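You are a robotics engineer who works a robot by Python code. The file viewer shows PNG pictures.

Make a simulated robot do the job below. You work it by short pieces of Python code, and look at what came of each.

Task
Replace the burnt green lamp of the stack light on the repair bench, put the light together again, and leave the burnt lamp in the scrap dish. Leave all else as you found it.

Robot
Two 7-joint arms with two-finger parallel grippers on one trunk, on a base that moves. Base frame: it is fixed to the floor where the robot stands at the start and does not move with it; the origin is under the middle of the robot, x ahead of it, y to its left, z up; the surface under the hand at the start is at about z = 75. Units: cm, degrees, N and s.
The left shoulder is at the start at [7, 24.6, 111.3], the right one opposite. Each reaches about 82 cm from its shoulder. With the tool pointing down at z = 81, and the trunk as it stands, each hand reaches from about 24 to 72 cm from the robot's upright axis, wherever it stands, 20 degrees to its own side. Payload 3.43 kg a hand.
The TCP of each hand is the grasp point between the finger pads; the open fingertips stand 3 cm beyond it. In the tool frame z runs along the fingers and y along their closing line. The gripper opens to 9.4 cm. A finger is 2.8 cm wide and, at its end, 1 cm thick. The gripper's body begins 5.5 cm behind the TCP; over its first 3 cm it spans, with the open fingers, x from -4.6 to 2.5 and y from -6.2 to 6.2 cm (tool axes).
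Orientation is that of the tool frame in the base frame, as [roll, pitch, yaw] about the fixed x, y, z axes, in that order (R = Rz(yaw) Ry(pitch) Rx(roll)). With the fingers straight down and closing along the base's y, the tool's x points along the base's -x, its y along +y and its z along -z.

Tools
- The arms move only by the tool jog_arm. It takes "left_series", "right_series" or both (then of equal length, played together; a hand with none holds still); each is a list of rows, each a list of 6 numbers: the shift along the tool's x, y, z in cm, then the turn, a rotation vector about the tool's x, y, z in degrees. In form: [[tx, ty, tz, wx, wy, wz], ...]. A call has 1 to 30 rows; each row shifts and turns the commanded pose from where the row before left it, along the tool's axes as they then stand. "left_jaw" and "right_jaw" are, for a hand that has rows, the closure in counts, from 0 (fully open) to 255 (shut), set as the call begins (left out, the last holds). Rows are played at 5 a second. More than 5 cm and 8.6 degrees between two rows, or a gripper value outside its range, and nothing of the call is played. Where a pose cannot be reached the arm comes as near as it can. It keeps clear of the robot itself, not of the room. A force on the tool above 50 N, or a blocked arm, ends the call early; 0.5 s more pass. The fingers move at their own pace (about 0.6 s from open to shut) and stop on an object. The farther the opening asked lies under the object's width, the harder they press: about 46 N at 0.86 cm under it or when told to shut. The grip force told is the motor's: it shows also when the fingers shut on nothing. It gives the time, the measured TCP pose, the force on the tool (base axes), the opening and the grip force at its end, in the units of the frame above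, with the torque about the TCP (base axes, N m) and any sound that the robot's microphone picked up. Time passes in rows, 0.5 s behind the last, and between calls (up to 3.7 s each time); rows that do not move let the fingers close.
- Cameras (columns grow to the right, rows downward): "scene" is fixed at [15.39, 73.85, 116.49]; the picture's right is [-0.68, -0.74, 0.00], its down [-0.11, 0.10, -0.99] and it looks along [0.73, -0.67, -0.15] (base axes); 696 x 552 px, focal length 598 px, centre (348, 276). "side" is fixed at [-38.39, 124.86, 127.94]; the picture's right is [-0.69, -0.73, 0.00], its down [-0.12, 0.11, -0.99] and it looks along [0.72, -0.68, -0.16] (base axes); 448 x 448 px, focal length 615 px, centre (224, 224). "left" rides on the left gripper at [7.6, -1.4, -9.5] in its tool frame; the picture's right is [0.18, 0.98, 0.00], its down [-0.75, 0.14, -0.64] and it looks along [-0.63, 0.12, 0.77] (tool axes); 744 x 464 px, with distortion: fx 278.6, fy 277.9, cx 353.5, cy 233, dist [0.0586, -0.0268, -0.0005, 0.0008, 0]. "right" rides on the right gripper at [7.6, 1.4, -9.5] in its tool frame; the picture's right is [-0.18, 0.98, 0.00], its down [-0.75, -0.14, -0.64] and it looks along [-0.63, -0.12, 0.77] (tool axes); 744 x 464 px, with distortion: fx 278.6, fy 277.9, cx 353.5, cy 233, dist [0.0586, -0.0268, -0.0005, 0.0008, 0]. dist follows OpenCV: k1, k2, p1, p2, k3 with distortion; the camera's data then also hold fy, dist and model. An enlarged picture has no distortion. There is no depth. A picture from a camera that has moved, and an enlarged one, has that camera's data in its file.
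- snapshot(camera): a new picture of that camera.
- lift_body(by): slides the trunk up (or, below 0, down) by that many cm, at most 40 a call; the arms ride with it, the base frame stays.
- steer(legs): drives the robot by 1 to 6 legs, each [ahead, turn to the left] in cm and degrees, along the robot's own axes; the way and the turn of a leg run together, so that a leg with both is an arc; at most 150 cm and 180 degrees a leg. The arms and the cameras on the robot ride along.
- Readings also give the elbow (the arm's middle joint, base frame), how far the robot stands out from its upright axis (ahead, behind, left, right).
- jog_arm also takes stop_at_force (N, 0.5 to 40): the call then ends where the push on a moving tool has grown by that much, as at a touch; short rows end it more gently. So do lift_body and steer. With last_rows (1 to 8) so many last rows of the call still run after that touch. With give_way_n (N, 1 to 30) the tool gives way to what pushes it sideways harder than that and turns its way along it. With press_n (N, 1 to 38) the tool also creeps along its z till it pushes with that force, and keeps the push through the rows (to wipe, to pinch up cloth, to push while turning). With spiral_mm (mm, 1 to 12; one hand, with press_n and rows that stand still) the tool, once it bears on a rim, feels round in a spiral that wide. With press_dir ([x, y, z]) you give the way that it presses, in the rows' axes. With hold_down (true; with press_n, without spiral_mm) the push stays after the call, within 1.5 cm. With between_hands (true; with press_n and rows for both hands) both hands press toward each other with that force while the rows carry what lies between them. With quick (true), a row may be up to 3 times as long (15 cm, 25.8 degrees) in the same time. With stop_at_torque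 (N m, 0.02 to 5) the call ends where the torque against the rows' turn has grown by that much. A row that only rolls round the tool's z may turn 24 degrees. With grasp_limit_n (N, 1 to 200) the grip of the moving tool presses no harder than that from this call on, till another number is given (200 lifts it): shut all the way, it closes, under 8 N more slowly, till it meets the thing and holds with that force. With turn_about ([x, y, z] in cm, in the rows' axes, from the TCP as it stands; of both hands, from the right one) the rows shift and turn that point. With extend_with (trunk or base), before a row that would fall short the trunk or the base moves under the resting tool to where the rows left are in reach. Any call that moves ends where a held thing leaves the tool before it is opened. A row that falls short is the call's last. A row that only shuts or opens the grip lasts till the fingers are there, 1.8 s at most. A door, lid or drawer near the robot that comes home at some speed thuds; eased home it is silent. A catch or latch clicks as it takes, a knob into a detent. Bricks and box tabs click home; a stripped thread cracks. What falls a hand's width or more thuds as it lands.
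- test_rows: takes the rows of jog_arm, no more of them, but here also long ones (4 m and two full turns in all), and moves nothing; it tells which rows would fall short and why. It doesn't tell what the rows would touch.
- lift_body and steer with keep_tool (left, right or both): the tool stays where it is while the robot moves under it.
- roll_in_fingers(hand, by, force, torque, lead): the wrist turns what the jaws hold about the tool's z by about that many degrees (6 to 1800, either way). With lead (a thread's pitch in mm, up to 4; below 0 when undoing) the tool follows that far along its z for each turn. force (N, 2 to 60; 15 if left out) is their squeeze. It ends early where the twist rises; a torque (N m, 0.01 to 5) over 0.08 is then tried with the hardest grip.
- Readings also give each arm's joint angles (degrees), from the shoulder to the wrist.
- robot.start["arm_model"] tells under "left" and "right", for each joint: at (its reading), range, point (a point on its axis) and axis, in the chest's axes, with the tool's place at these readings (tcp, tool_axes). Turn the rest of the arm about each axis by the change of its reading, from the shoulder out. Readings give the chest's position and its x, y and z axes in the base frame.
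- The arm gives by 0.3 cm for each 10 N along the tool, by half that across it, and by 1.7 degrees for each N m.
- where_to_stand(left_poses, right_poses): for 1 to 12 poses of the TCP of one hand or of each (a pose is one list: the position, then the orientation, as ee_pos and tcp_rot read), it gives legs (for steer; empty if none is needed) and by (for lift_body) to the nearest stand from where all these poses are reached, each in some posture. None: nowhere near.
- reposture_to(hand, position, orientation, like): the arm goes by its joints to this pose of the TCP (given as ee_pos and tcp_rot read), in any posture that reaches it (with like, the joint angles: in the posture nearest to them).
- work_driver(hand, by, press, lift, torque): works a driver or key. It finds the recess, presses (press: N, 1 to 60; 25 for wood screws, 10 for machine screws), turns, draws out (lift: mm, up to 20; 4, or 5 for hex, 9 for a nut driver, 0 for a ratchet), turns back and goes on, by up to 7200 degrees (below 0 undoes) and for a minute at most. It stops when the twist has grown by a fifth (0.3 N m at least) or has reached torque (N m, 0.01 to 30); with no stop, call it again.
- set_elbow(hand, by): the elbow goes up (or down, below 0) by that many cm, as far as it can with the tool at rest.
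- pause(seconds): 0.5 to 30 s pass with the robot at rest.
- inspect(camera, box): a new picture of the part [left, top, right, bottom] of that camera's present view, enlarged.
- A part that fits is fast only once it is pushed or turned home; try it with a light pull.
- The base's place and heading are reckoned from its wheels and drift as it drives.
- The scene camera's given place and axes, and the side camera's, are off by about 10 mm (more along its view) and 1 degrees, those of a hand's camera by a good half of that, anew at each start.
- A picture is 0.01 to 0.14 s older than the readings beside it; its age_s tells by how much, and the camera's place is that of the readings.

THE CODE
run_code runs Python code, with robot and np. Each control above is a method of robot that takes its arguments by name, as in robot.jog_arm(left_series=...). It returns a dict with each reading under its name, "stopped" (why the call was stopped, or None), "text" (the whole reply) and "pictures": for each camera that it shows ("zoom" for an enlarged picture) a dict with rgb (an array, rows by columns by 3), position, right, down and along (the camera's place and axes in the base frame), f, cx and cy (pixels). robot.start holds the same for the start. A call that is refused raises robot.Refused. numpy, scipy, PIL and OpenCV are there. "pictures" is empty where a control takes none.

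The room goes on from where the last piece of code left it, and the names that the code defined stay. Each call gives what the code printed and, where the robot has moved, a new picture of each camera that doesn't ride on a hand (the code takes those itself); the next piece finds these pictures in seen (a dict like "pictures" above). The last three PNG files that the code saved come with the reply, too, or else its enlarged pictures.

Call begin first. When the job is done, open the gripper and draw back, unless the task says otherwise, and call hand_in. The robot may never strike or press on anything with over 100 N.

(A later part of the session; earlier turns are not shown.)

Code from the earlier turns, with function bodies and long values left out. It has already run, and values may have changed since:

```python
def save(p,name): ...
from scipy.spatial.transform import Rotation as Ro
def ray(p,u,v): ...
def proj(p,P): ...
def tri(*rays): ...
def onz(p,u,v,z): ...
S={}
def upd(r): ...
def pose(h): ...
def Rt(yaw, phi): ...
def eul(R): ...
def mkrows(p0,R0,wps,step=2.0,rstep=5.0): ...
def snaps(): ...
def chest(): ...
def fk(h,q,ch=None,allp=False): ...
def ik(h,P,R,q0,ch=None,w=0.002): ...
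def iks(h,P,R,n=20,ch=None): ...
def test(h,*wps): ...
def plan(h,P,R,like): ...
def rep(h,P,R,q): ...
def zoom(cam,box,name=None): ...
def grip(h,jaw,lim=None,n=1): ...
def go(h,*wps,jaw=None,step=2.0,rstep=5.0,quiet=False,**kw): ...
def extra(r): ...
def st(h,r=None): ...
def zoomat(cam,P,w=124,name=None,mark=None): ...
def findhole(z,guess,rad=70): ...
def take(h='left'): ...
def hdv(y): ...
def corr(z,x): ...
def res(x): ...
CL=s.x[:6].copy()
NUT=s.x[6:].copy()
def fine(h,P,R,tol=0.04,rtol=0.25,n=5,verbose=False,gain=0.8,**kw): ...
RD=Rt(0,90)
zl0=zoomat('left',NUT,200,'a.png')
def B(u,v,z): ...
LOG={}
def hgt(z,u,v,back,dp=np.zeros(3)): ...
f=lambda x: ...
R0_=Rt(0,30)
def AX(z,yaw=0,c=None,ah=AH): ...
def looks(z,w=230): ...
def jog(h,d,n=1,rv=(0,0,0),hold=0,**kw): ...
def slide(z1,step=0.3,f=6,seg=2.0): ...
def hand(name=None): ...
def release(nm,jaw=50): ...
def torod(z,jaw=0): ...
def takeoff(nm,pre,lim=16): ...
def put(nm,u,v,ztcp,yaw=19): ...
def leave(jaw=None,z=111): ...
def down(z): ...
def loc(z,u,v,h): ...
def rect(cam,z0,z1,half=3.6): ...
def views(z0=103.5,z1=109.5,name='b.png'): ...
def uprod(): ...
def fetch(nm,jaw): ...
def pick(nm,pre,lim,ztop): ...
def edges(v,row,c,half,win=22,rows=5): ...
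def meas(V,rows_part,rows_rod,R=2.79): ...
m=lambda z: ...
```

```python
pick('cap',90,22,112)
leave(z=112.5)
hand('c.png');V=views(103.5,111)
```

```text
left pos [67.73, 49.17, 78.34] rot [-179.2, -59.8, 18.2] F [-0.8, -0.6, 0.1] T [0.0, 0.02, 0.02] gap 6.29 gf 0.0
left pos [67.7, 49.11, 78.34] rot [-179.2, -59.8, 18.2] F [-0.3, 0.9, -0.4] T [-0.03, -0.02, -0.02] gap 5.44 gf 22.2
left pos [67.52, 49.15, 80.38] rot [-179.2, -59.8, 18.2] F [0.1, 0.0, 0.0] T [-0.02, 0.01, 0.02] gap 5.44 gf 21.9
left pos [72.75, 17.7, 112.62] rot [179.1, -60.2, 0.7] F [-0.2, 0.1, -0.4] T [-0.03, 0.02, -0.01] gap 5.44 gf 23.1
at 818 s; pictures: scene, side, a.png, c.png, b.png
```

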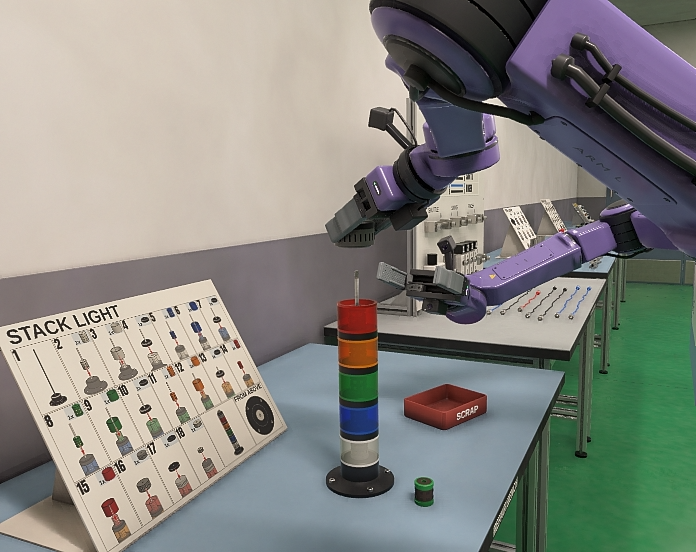

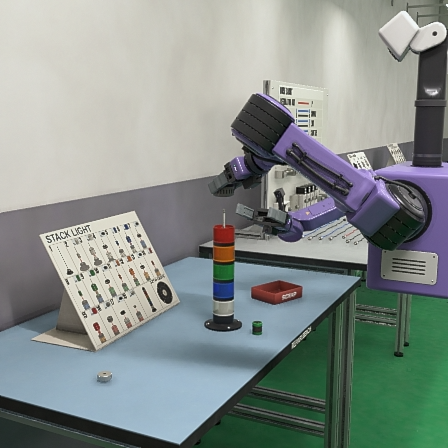

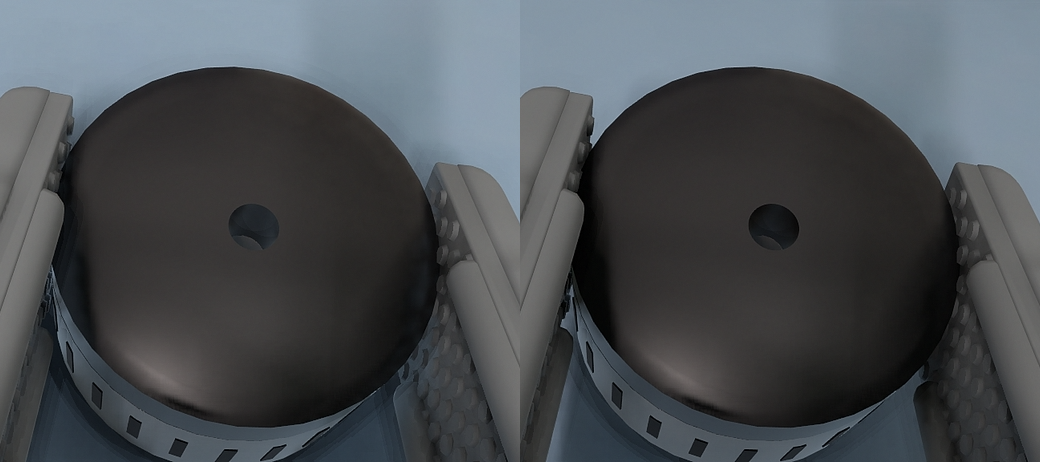

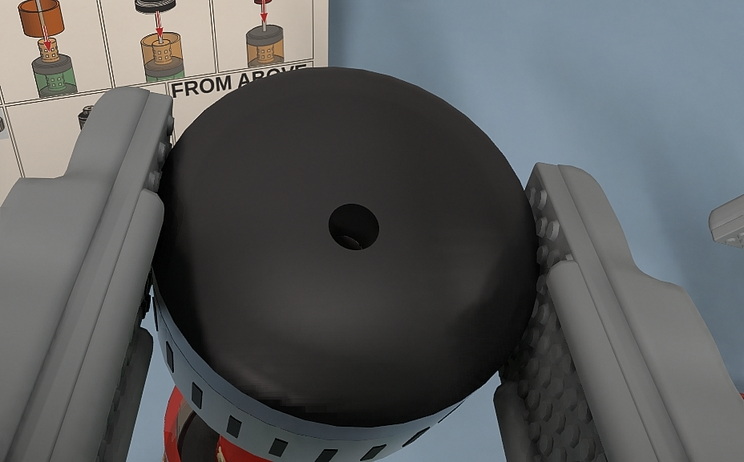

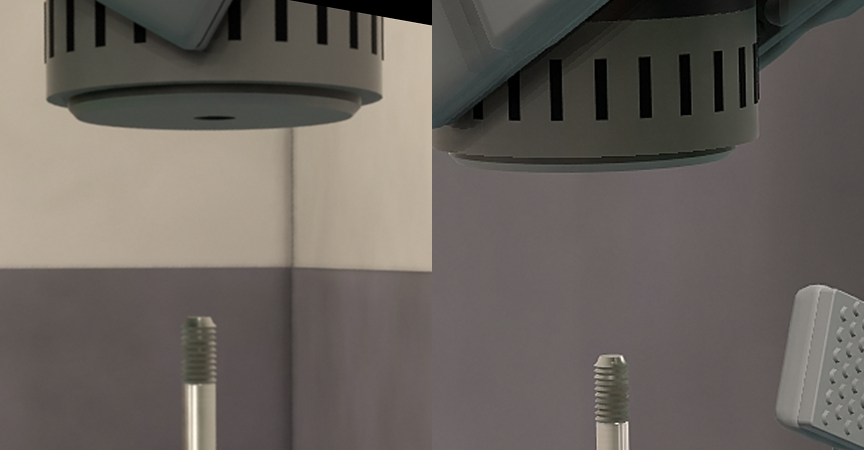

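```python
Rpick=Ro.from_euler('xyz',[-179.2,-59.8,18.2],degrees=True).as_matrix()
upt=Rpick.T@[0,0,1];upn=pose('left')[1]@upt;rv=np.degrees(np.cross(upn,[0,0,1]));print(rv)
jog('left',[-0.18,-0.05,-1.0],n=4,rv=rv*0.8)
jog('left',[0,0,-1.8],n=8,hold=1,stop_at_force=3)
V=views(103,108.5);meas(V,(105,150),(210,250),2.79)
```

```text
[ 0.85  0.4  -0.  ]
left pos [72.48, 17.53, 111.7] rot [-178.9, -59.8, -1.1] F [0.0, 0.3, -0.6] T [-0.01, 0.02, 0.01] gap 5.44 gf 22.2
left pos [72.47, 17.41, 109.97] rot [-178.9, -59.8, -1.1] F [-0.2, -0.6, -1.2] T [-0.02, 0.02, 0.01] gap 5.44 gf 22.0
  rod [181.9 215.2] part [ 26.8 363.3] w 5.61
  rod [162.9 196.6] part [ 14.2 362.3] w 5.8
  offset xy [ 0.01 -0.26]
at 822 s; pictures: scene, side, b.png
```

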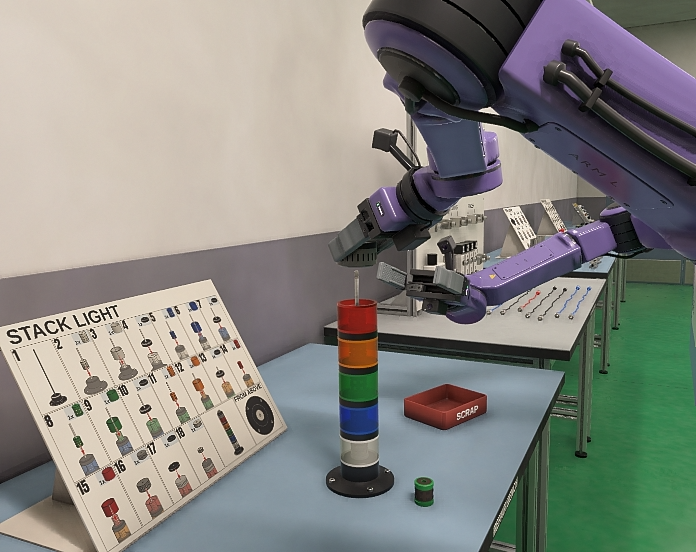

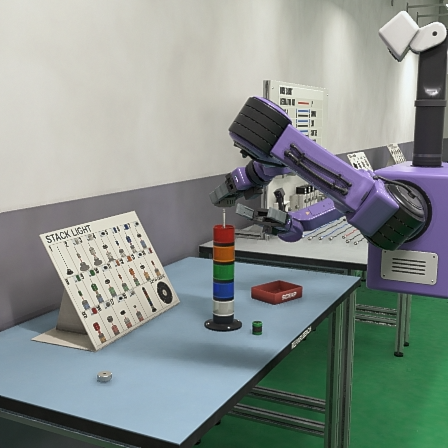

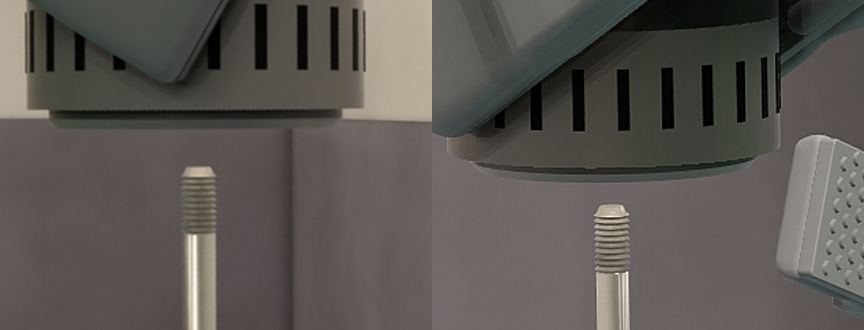

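```python
jog('left',[0.03,0.05,-0.3],n=3)
r=jog('left',[0,0,-1.3],n=13,stop_at_force=3)
V=views(101,108.5,'a.png')
if not r['stopped']:
    r=jog('left',[0,0,-2.0],n=16,stop_at_force=3)
hand('c.png');V=views(100,107.5)
```

```text
left pos [72.28, 17.53, 109.65] rot [-179.0, -59.8, -1.0] F [0.3, -0.3, -1.2] T [0.02, 0.04, 0.01] gap 5.44 gf 22.3
left pos [72.4, 17.56, 108.42] rot [-179.0, -59.8, -1.0] F [0.9, -1.2, 0.0] T [-0.07, -0.02, -0.01] gap 5.44 gf 22.3
left pos [72.46, 17.47, 106.33] rot [-179.0, -59.8, -1.0] F [-0.5, -1.1, 0.4] T [-0.03, 0.0, -0.05] gap 5.44 gf 21.8
at 829 s; pictures: scene, side, a.png, c.png, b.png
```

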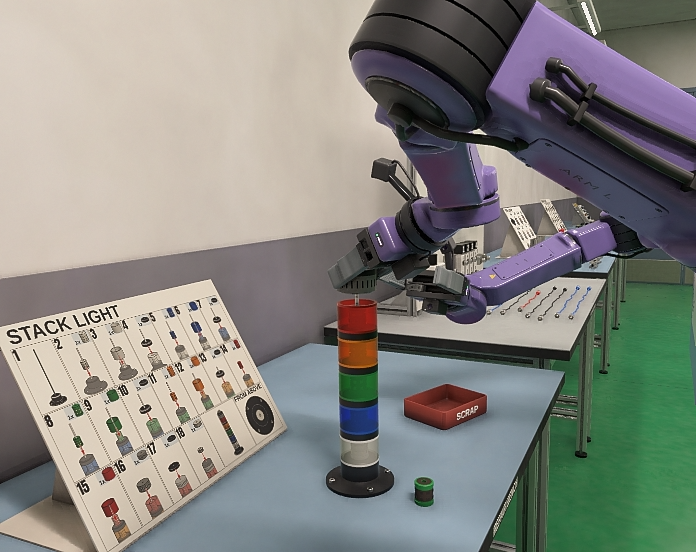

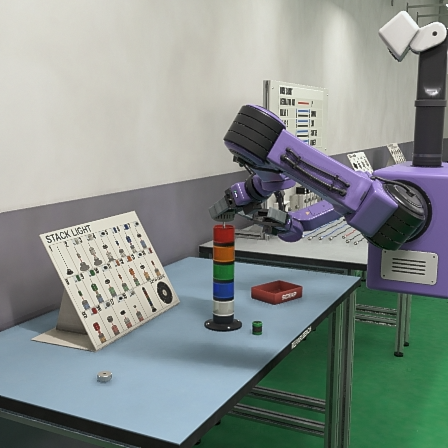

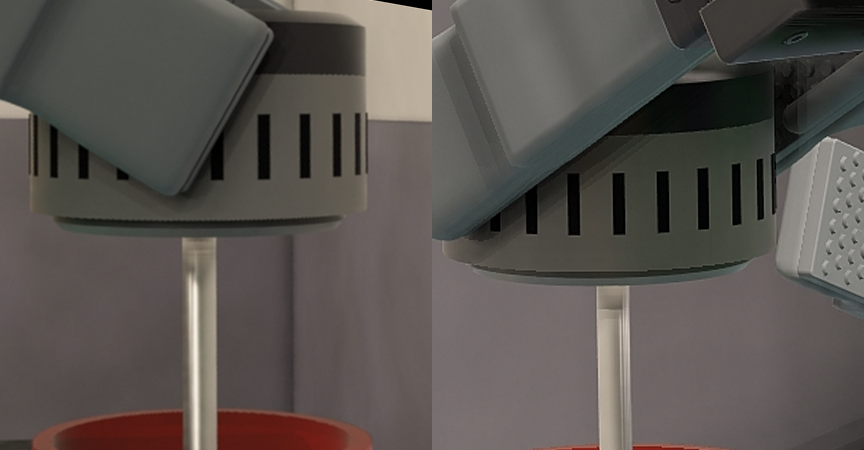

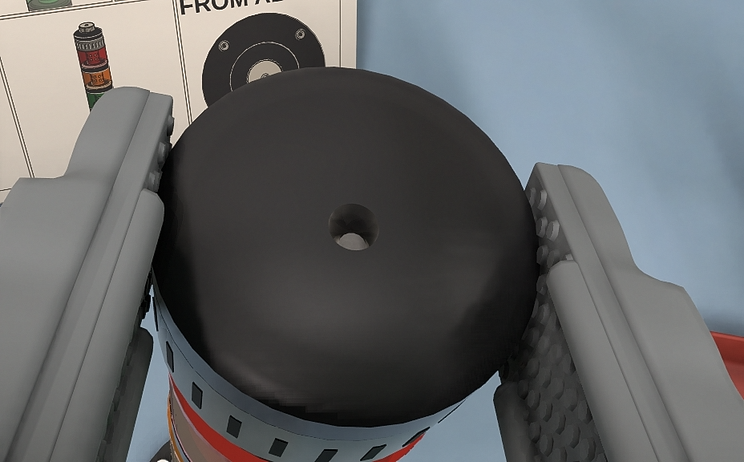

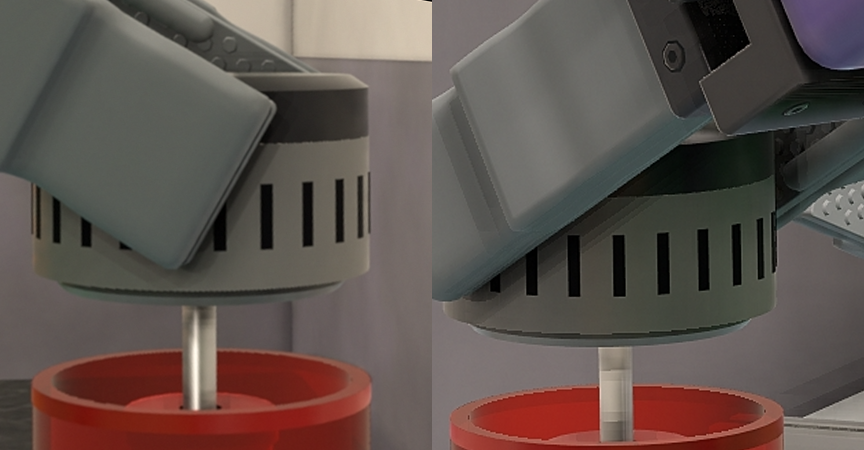

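```python
jog('left',[0.0,-0.06,-0.9],n=6,stop_at_force=4)
r=jog('left',[0,0,-1.6],n=16,stop_at_force=5)
hand('c.png');V=views(99,106.5)
```

```text
left pos [72.49, 17.56, 105.45] rot [-179.0, -59.7, -0.9] F [-0.2, -1.5, -0.2] T [-0.06, -0.05, -0.01] gap 5.44 gf 22.1
  >> stopped in row 13 (left hand): the force on the tool changed by as much as was asked; the commanded pose now lies on the row's line, as far along as the tool got
left pos [72.3, 17.57, 104.49] rot [-179.2, -60.0, -0.8] F [0.1, -0.8, 0.5] T [-0.05, -0.02, 0.02] gap 5.44 gf 21.6
at 834 s; pictures: scene, side, c.png, b.png
```

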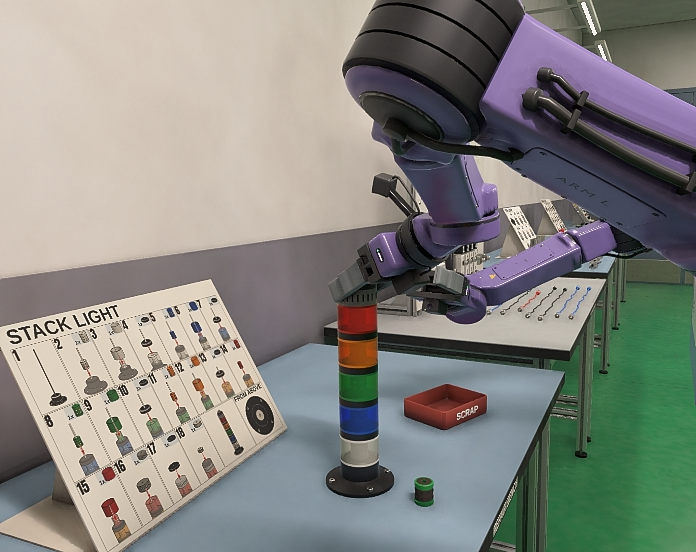

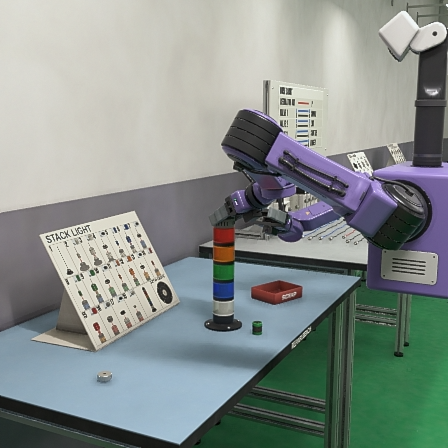

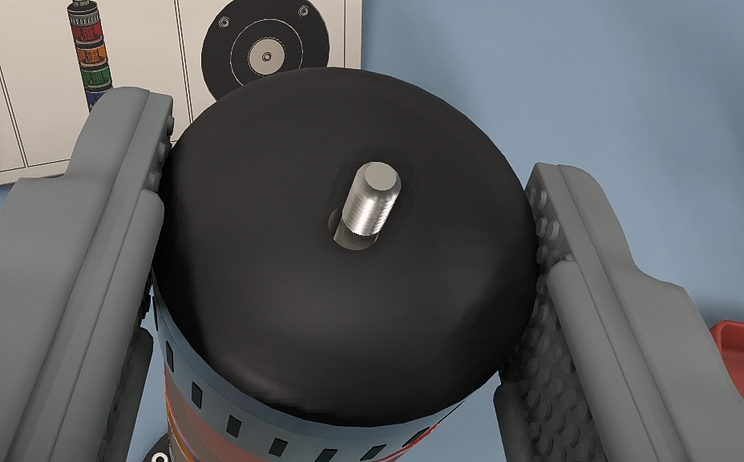

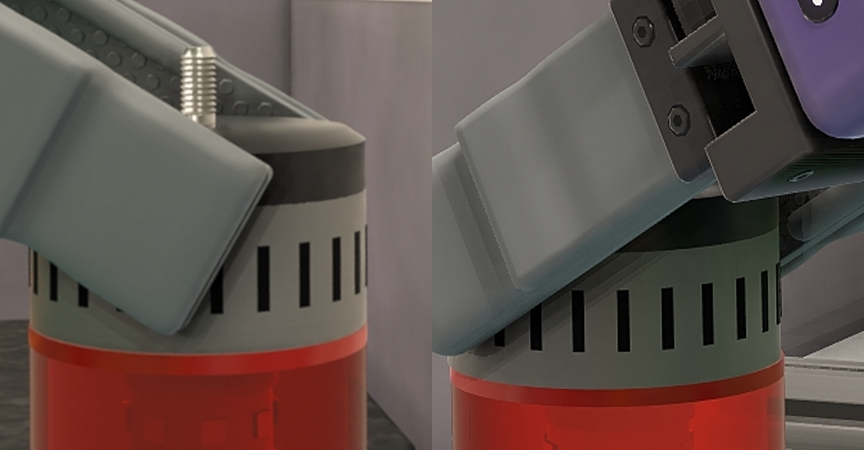

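```python
grip('left',30,n=2)
uprod()
go('left',(B(2,14,113),R0_),(B(3,30,108),Rt(10,90)),step=3,rstep=7,jaw=120)
cU=np.array([65.8,59.3,76.6]);Rn=Rt(10,90)
r=go('left',([cU[0],cU[1],100],Rn),([cU[0],cU[1],82],Rn),step=2.5)
fine('left',[cU[0],cU[1],81.5],Rn,n=3,tol=0.1,gain=0.6)
print(S['left_joint angles'])
zn=hand('a.png')
zs=zoom('side',[185,200,265,280],'b.png')
```

```text
left pos [72.31, 17.68, 104.58] rot [-179.2, -60.0, -0.8] F [0.4, 0.7, -0.7] T [0.03, 0.04, 0.01] gap 8.33 gf 0.0
left pos [72.48, 17.7, 111.0] rot [-179.2, -60.0, -0.8] F [-0.2, 0.2, -0.7] T [0.02, 0.01, 0.03] gap 8.33 gf 0.1
left pos [67.18, 46.95, 108.01] rot [179.9, 0.5, 10.1] F [0.4, -0.1, 0.4] T [0.01, 0.0, 0.0] gap 4.94 gf 0.1
left pos [65.56, 59.16, 82.13] rot [-179.8, -0.3, 10.1] F [0.3, -0.2, 0.7] T [0.03, -0.03, 0.0] gap 4.94 gf 0.0
left pos [65.74, 59.24, 81.47] rot [179.9, 0.2, 10.1] F [-0.1, 0.8, -0.6] T [-0.02, -0.02, 0.0] gap 4.94 gf 0.1
[101.4, 46.1, 48.5, 62.0, 92.7, 77.3, -22.8]
at 846 s; pictures: scene, side, a.png, b.png
```

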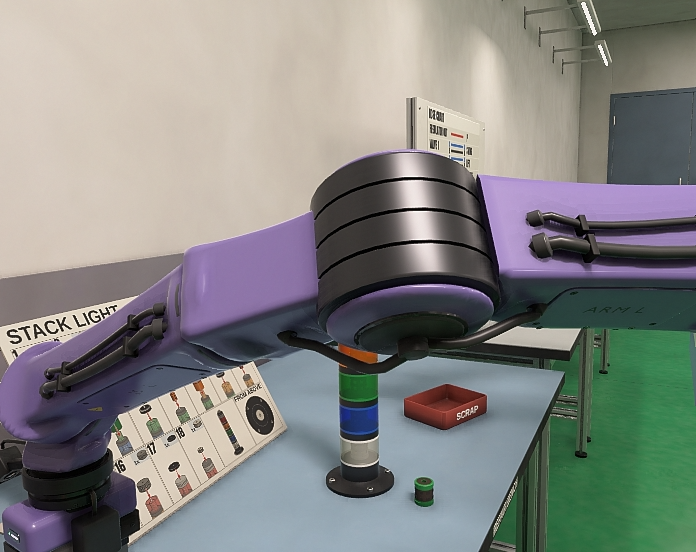

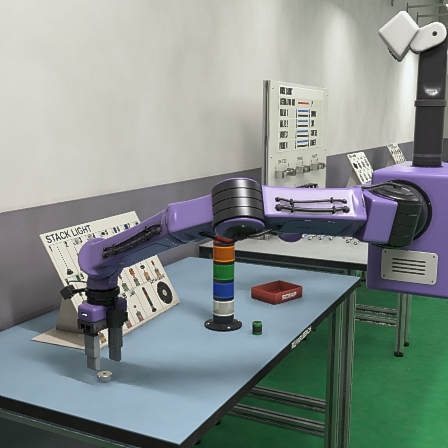

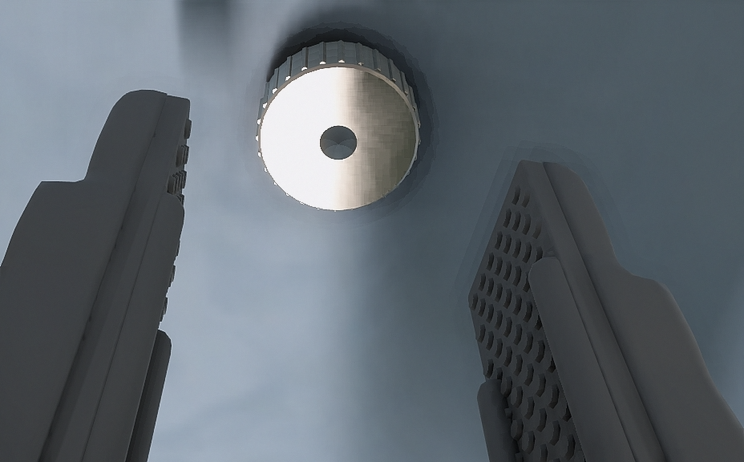

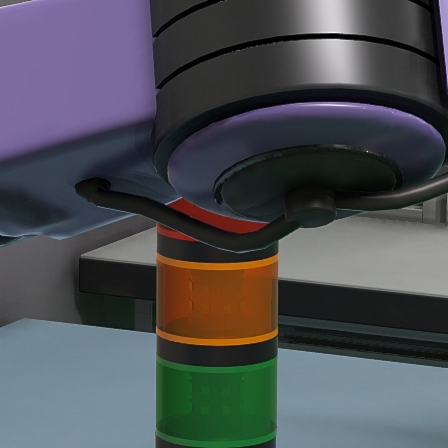

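```python
cU=loc(zn,338,142,76.5);print(cU)
go('left',([cU[0],cU[1],78.55],Rn),step=0.3,stop_at_force=4)
zn=hand('a.png');p,R=pose('left')
def intool(z,u,v,p,R,depth):
    o,d=ray(corr(z,CL),u,v);o=R.T@(o-p);d=R.T@d;return o+d*(depth-o[2])/d[2]
print('target px',proj(corr(zn,CL),[p+R@[0,0,dd] for dd in (1.9,2.1,2.3)]))
print('earlier on rod',intool(zl0,392,225,np.array([74.03,17.49,108.02]),Ro.from_euler('xyz',[179.9,-0.2,-0.1],degrees=True).as_matrix(),2.12))
print(findhole(corr(zn,CL),cU))
```

```text
[66.07 59.32 76.5 ]
left pos [66.04, 59.26, 78.52] rot [179.9, 0.2, 9.6] F [-0.5, -0.2, 0.2] T [-0.04, -0.02, -0.03] gap 4.94 gf 0.1
target px [[336.05 259.43]
 [335.9  252.02]
 [335.76 244.8 ]]
earlier on rod [-0.05 -0.05  2.12]
(array([340.08, 244.59]), np.float64(0.6204093668324102))
at 848 s; pictures: scene, side, a.png
```

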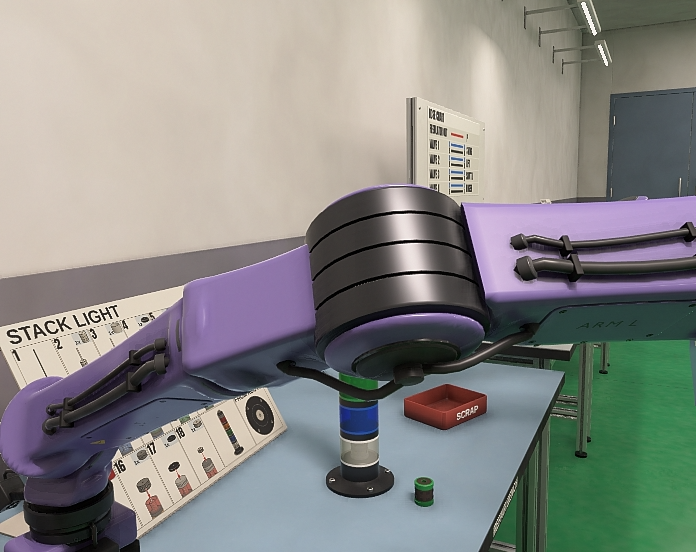

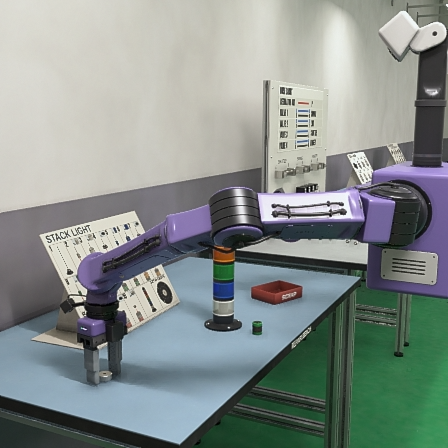

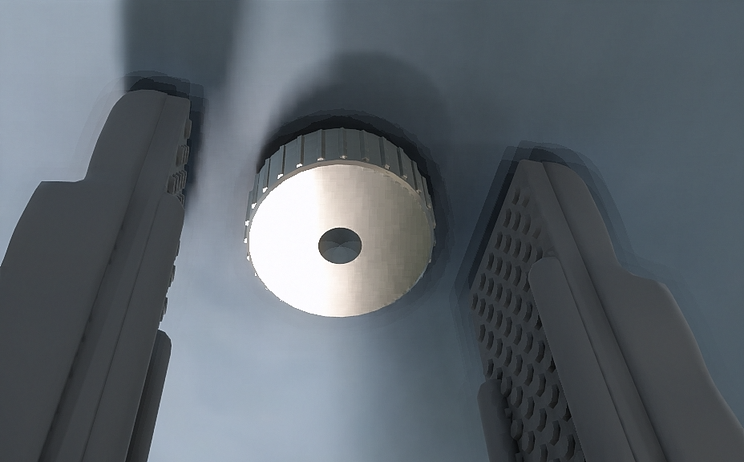

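```python
jog('left',0.08*hdv(10),hold=1)
pick('nut',165,20,112)
p,R=pose('left')
r=go('left',(p+[0,0,22],Rn),(B(2,20,112.5),Rn),([NUT[0],NUT[1],112.5],RD),step=2.5)
fine('left',[NUT[0],NUT[1],111],RD,n=3,tol=0.1,gain=0.6)
print(S['left_joint angles'])
hand('c.png');V=views(102,110)
```

```text
left pos [66.03, 59.27, 78.54] rot [179.9, 0.2, 9.6] F [0.2, 0.3, -0.4] T [0.0, -0.02, 0.0] gap 4.94 gf 0.0
left pos [65.98, 59.38, 78.51] rot [180.0, 0.1, 9.6] F [-0.5, -0.9, 0.4] T [-0.01, -0.03, -0.01] gap 3.37 gf 0.0
left pos [65.99, 59.41, 78.48] rot [180.0, 0.1, 9.6] F [-0.7, 0.3, 0.5] T [-0.01, 0.02, -0.01] gap 2.8 gf 17.6
left pos [66.06, 59.4, 80.47] rot [180.0, 0.1, 9.7] F [-0.7, 0.7, -0.1] T [0.01, -0.04, 0.01] gap 2.8 gf 17.2
left pos [74.09, 17.49, 112.23] rot [-179.8, -0.1, -0.2] F [0.7, -0.2, 0.0] T [-0.02, -0.01, -0.01] gap 2.8 gf 17.5
left pos [74.04, 17.33, 111.03] rot [179.8, -0.1, -0.1] F [-1.0, 0.6, -0.6] T [0.01, 0.0, 0.02] gap 2.8 gf 17.6
[128.0, 4.8, 64.0, 63.2, 97.6, 110.0, -4.7]
at 863 s; pictures: scene, side, a.png, c.png, b.png
```

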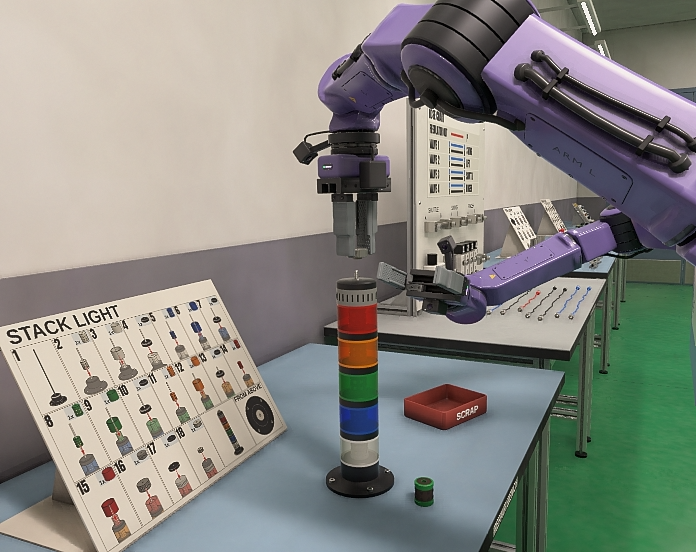

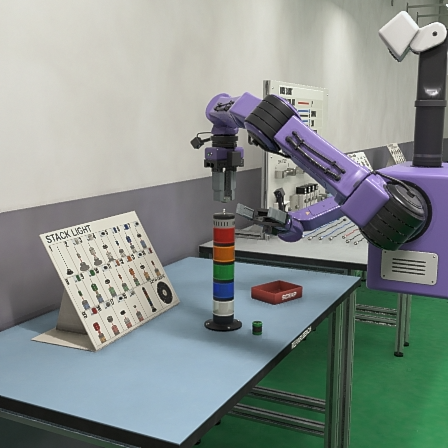

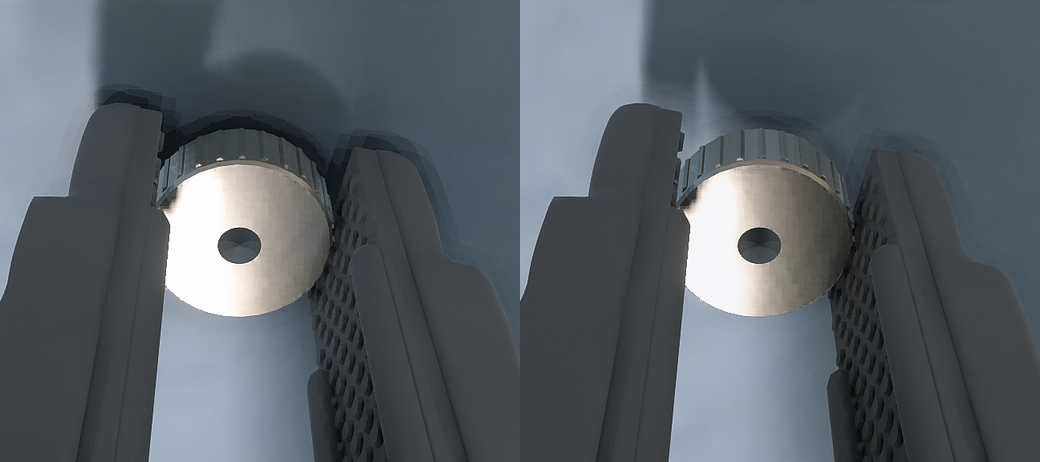

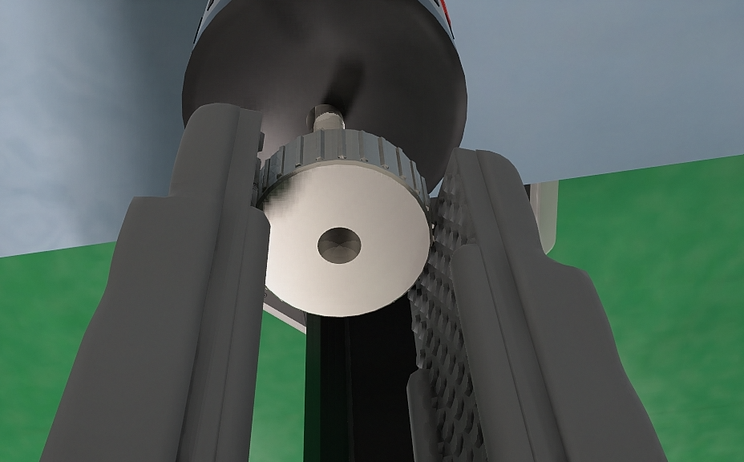

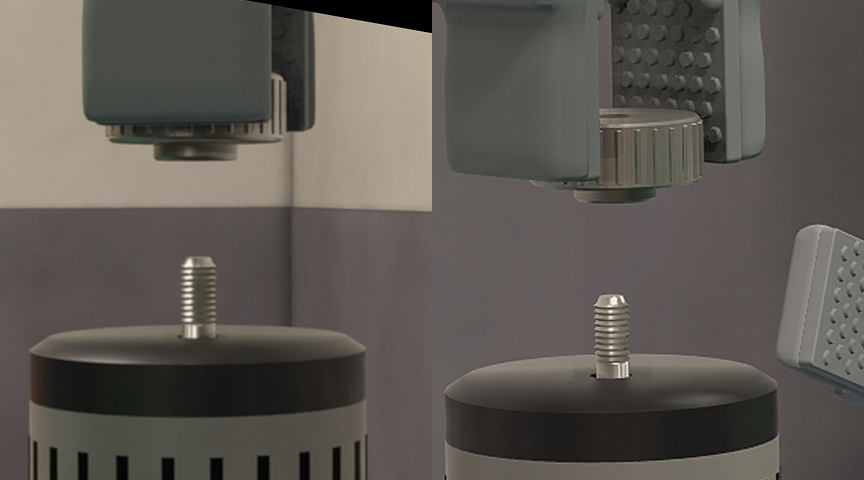

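```python
jog('left',[0,0.14,-1.3],n=8,hold=1,stop_at_force=3)
V=views(103,108.5);meas(V,(138,183),(210,250),0.68)
```

```text
left pos [73.99, 17.6, 109.86] rot [179.8, -0.1, -0.1] F [-0.4, 0.3, -1.1] T [0.0, -0.01, -0.02] gap 2.8 gf 18.3
  rod [185.6 211.7] part [159.1 241.2] w 1.37
  rod [162.7 191.4] part [148.8 207. ] w 0.97
  offset xy [ 0.06 -0.11]
at 865 s; pictures: scene, side, b.png
```

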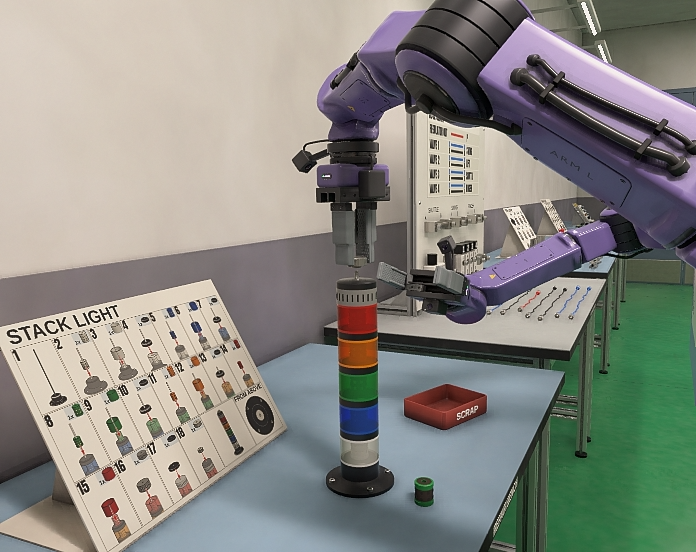

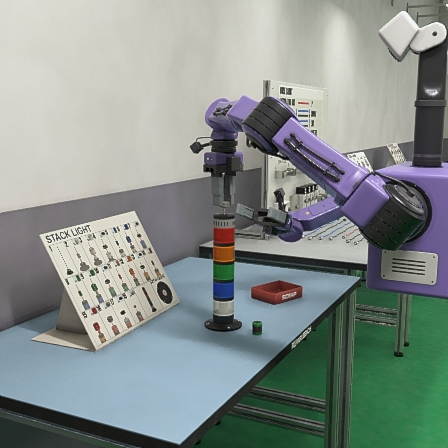

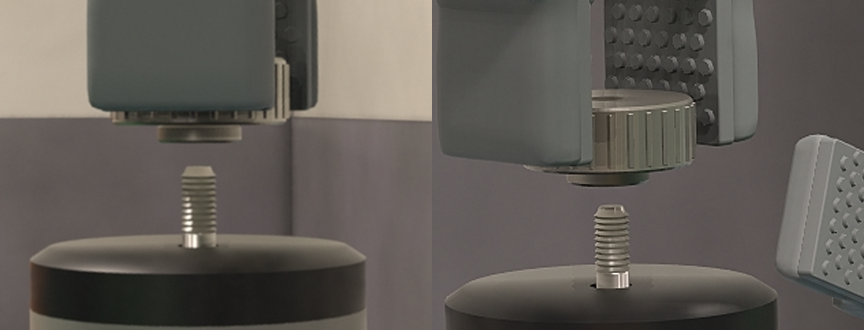

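```python
r=jog('left',[-0.02,0,-1.7],n=17,stop_at_force=3)
V=views(103,108.5);hand('c.png')
```

```text
>> stopped in row 15 (left hand): the force on the tool changed by as much as was asked; the commanded pose now lies on the row's line, as far along as the tool got
left pos [74.12, 17.51, 108.52] rot [179.8, -0.1, -0.1] F [0.2, -2.2, 0.3] T [0.0, -0.05, 0.0] gap 2.8 gf 17.5
at 868 s; pictures: scene, side, b.png, c.png
```

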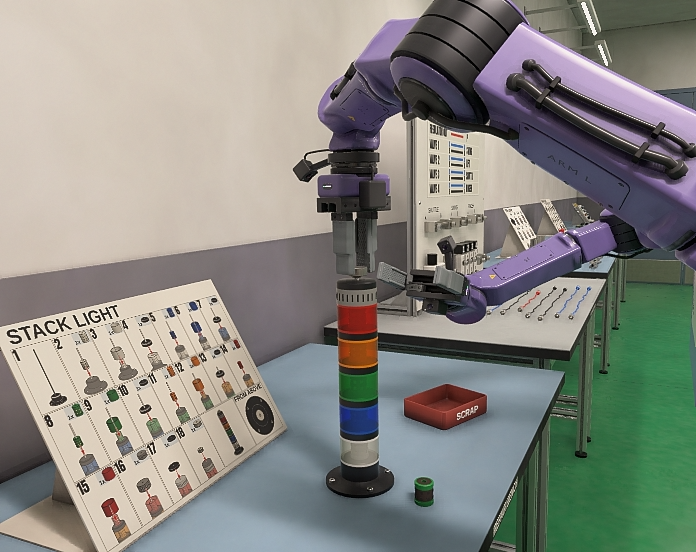

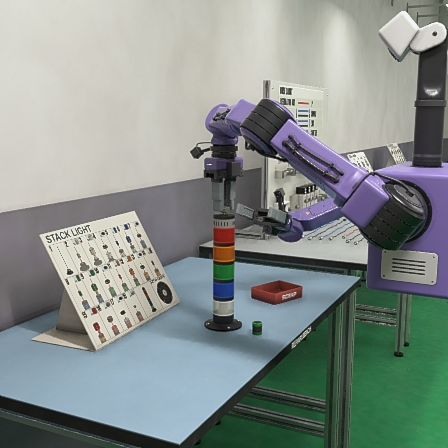

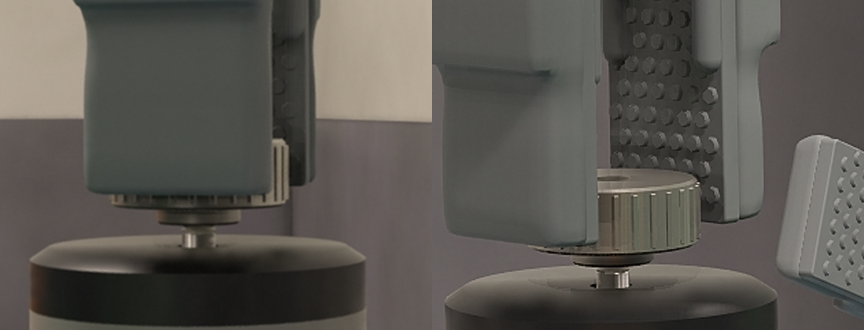

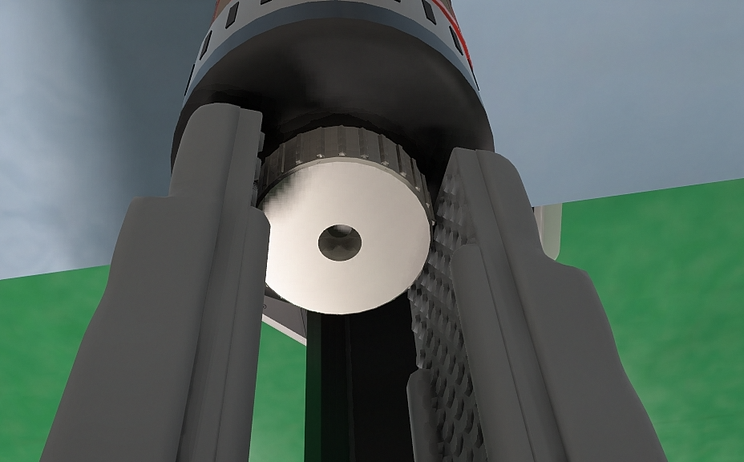

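```python
r=upd(robot.roll_in_fingers(hand='left',by=720,force=20,lead=1.0));st('left');print(extra(r))
V=views(103,108.5);hand('c.png');zs=zoomat('scene',NUT,116,'a.png')
```

```text
left pos [73.92, 17.51, 108.38] rot [179.9, 0.2, 0.1] F [-0.1, 1.0, -0.1] T [0.01, 0.0, -0.01] gap 4.35 gf 0.1
fingers rolled: 720.0 | strokes: 6
at 916 s; pictures: scene, side, b.png, c.png, a.png
```

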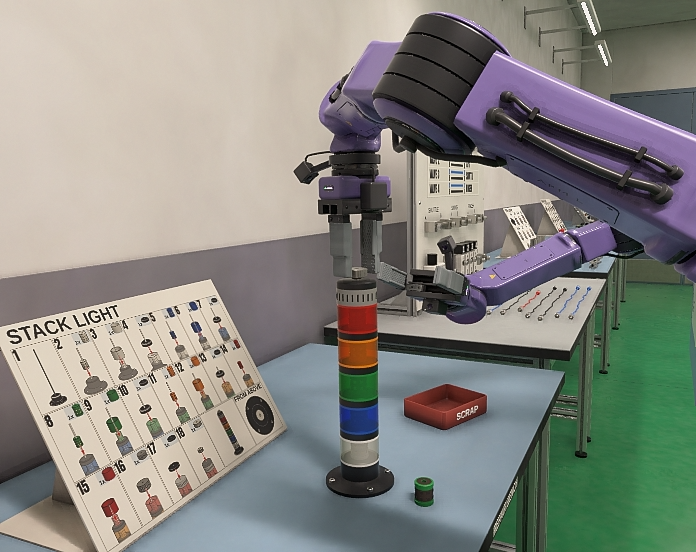

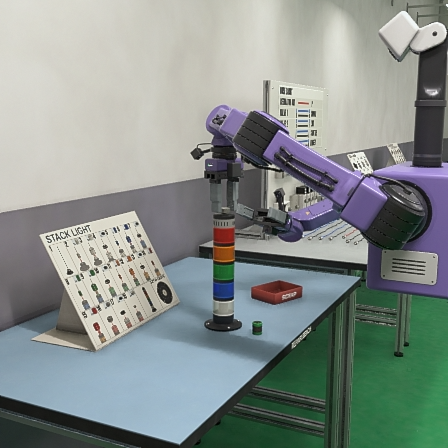

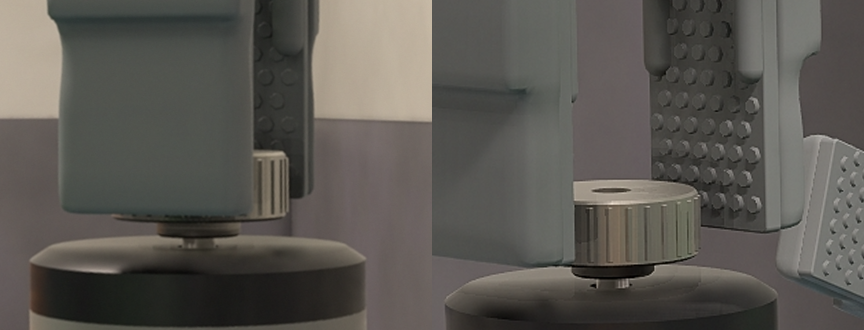

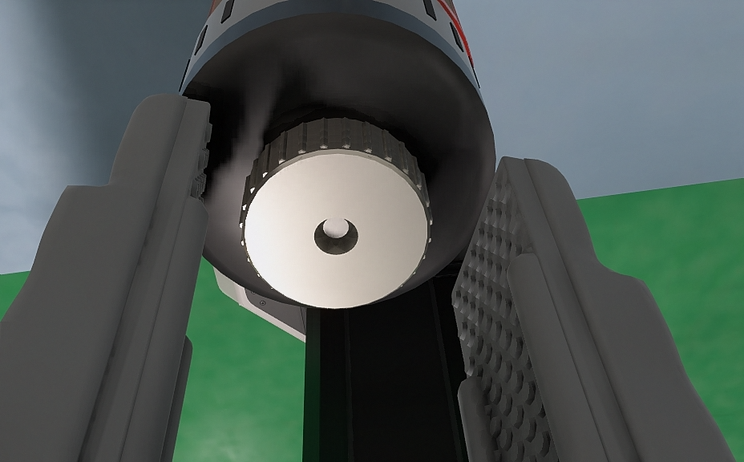

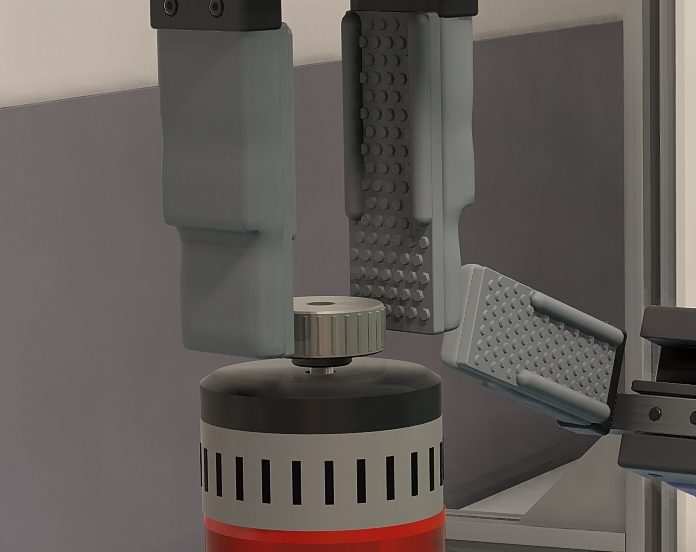

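```python
fine('left',[NUT[0],NUT[1],108.2],RD,n=3,tol=0.1,gain=0.6)
r=upd(robot.roll_in_fingers(hand='left',by=1000,force=20,lead=1.0));st('left');print(extra(r))
V=views(103,108.5);hand('c.png');zs=zoomat('scene',NUT,116,'a.png')
```

```text
left pos [73.97, 17.55, 108.27] rot [-179.8, -0.1, 0.1] F [-0.4, -0.1, 0.2] T [0.01, -0.01, -0.01] gap 4.35 gf 0.2
left pos [73.8, 17.53, 107.82] rot [-179.6, -0.3, -25.6] F [-0.2, 0.5, 0.2] T [0.01, -0.01, 0.01] gap 4.28 gf 0.0
fingers rolled: 863.0 | strokes: 8
at 982 s; pictures: scene, side, b.png, c.png, a.png
```

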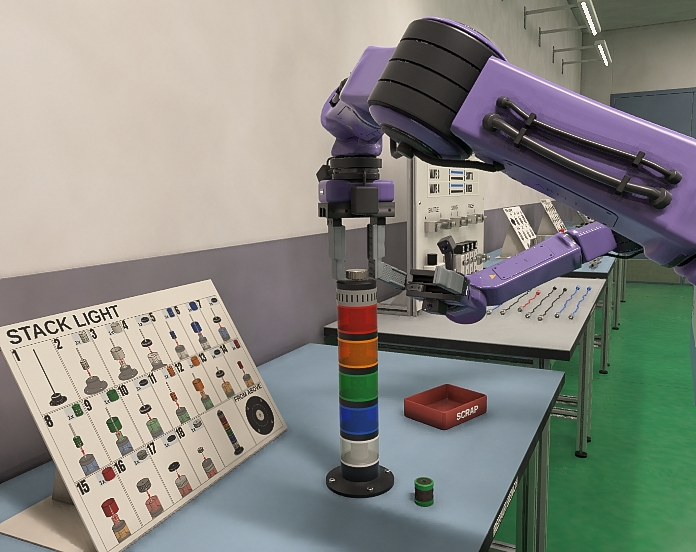

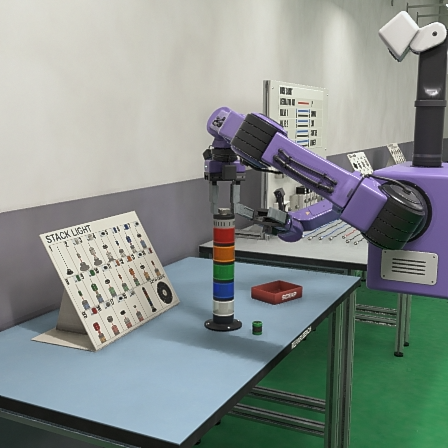

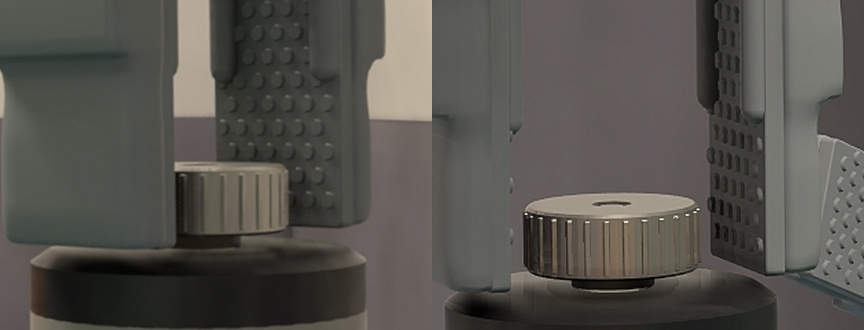

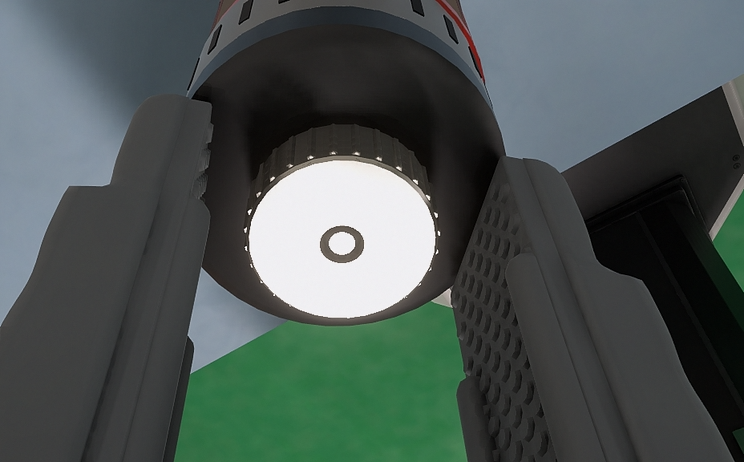

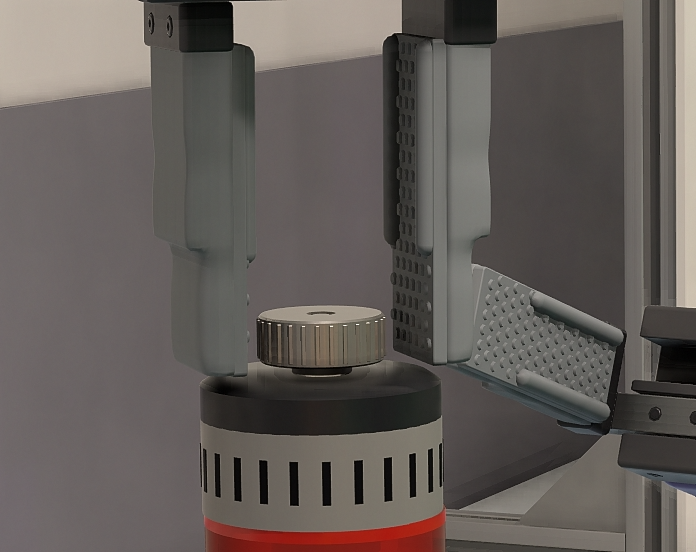

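```python
print(r['stopped'],{k:v for k,v in r.items() if not k.startswith(('left_','right_')) and k not in('text','pictures')})
Rc=Rt(-25,90)
fine('left',[NUT[0],NUT[1],107.95],Rc,n=3,tol=0.08,gain=0.6)
grip('left',255,25,n=4)
za=hand('a.png')
for i in range(6):
    r=upd(robot.jog_arm(left_series=[[0,0,0,0,0,1.5]]*4+[[0]*6]*2,stop_at_torque=0.15));st('left')
    if r['stopped']: print(r['stopped']);break
    if abs(S['left_torque'][2])>0.15: break
zb=hand('b.png')
```

```text
None {'stopped': None, 't': 982.4, 'trunk travel left (down, up)': [-68.9, 15.1], 'robot x, y, heading': [23.05, -0.08, 19.0], 'stands out': [62.9, 27.2, 34.0, 56.6], 'chest position': [22.95, -0.07, 110.83], 'chest axes': [[0.9478, 0.319, -0.0002], [-0.319, 0.9478, 0.0002], [0.0002, -0.0001, 1.0]], 'fingers rolled': 863.0, 'strokes': 8}
left pos [73.93, 17.53, 107.99] rot [180.0, -0.1, -24.9] F [0.8, 0.8, 0.2] T [-0.03, 0.04, 0.04] gap 4.28 gf 0.0
left pos [74.01, 17.46, 107.83] rot [180.0, 0.0, -24.9] F [-2.8, -1.2, -0.2] T [0.03, -0.06, 0.0] gap 2.74 gf 21.7
left pos [74.03, 17.45, 107.83] rot [179.9, 0.0, -25.7] F [-0.2, -0.2, 0.0] T [-0.01, -0.01, -0.13] gap 2.75 gf 22.0
stopped in row 2 (left hand): the torque grew by the amount asked; the commanded pose is now the measured one
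at 987 s; pictures: scene, side, a.png, b.png
```

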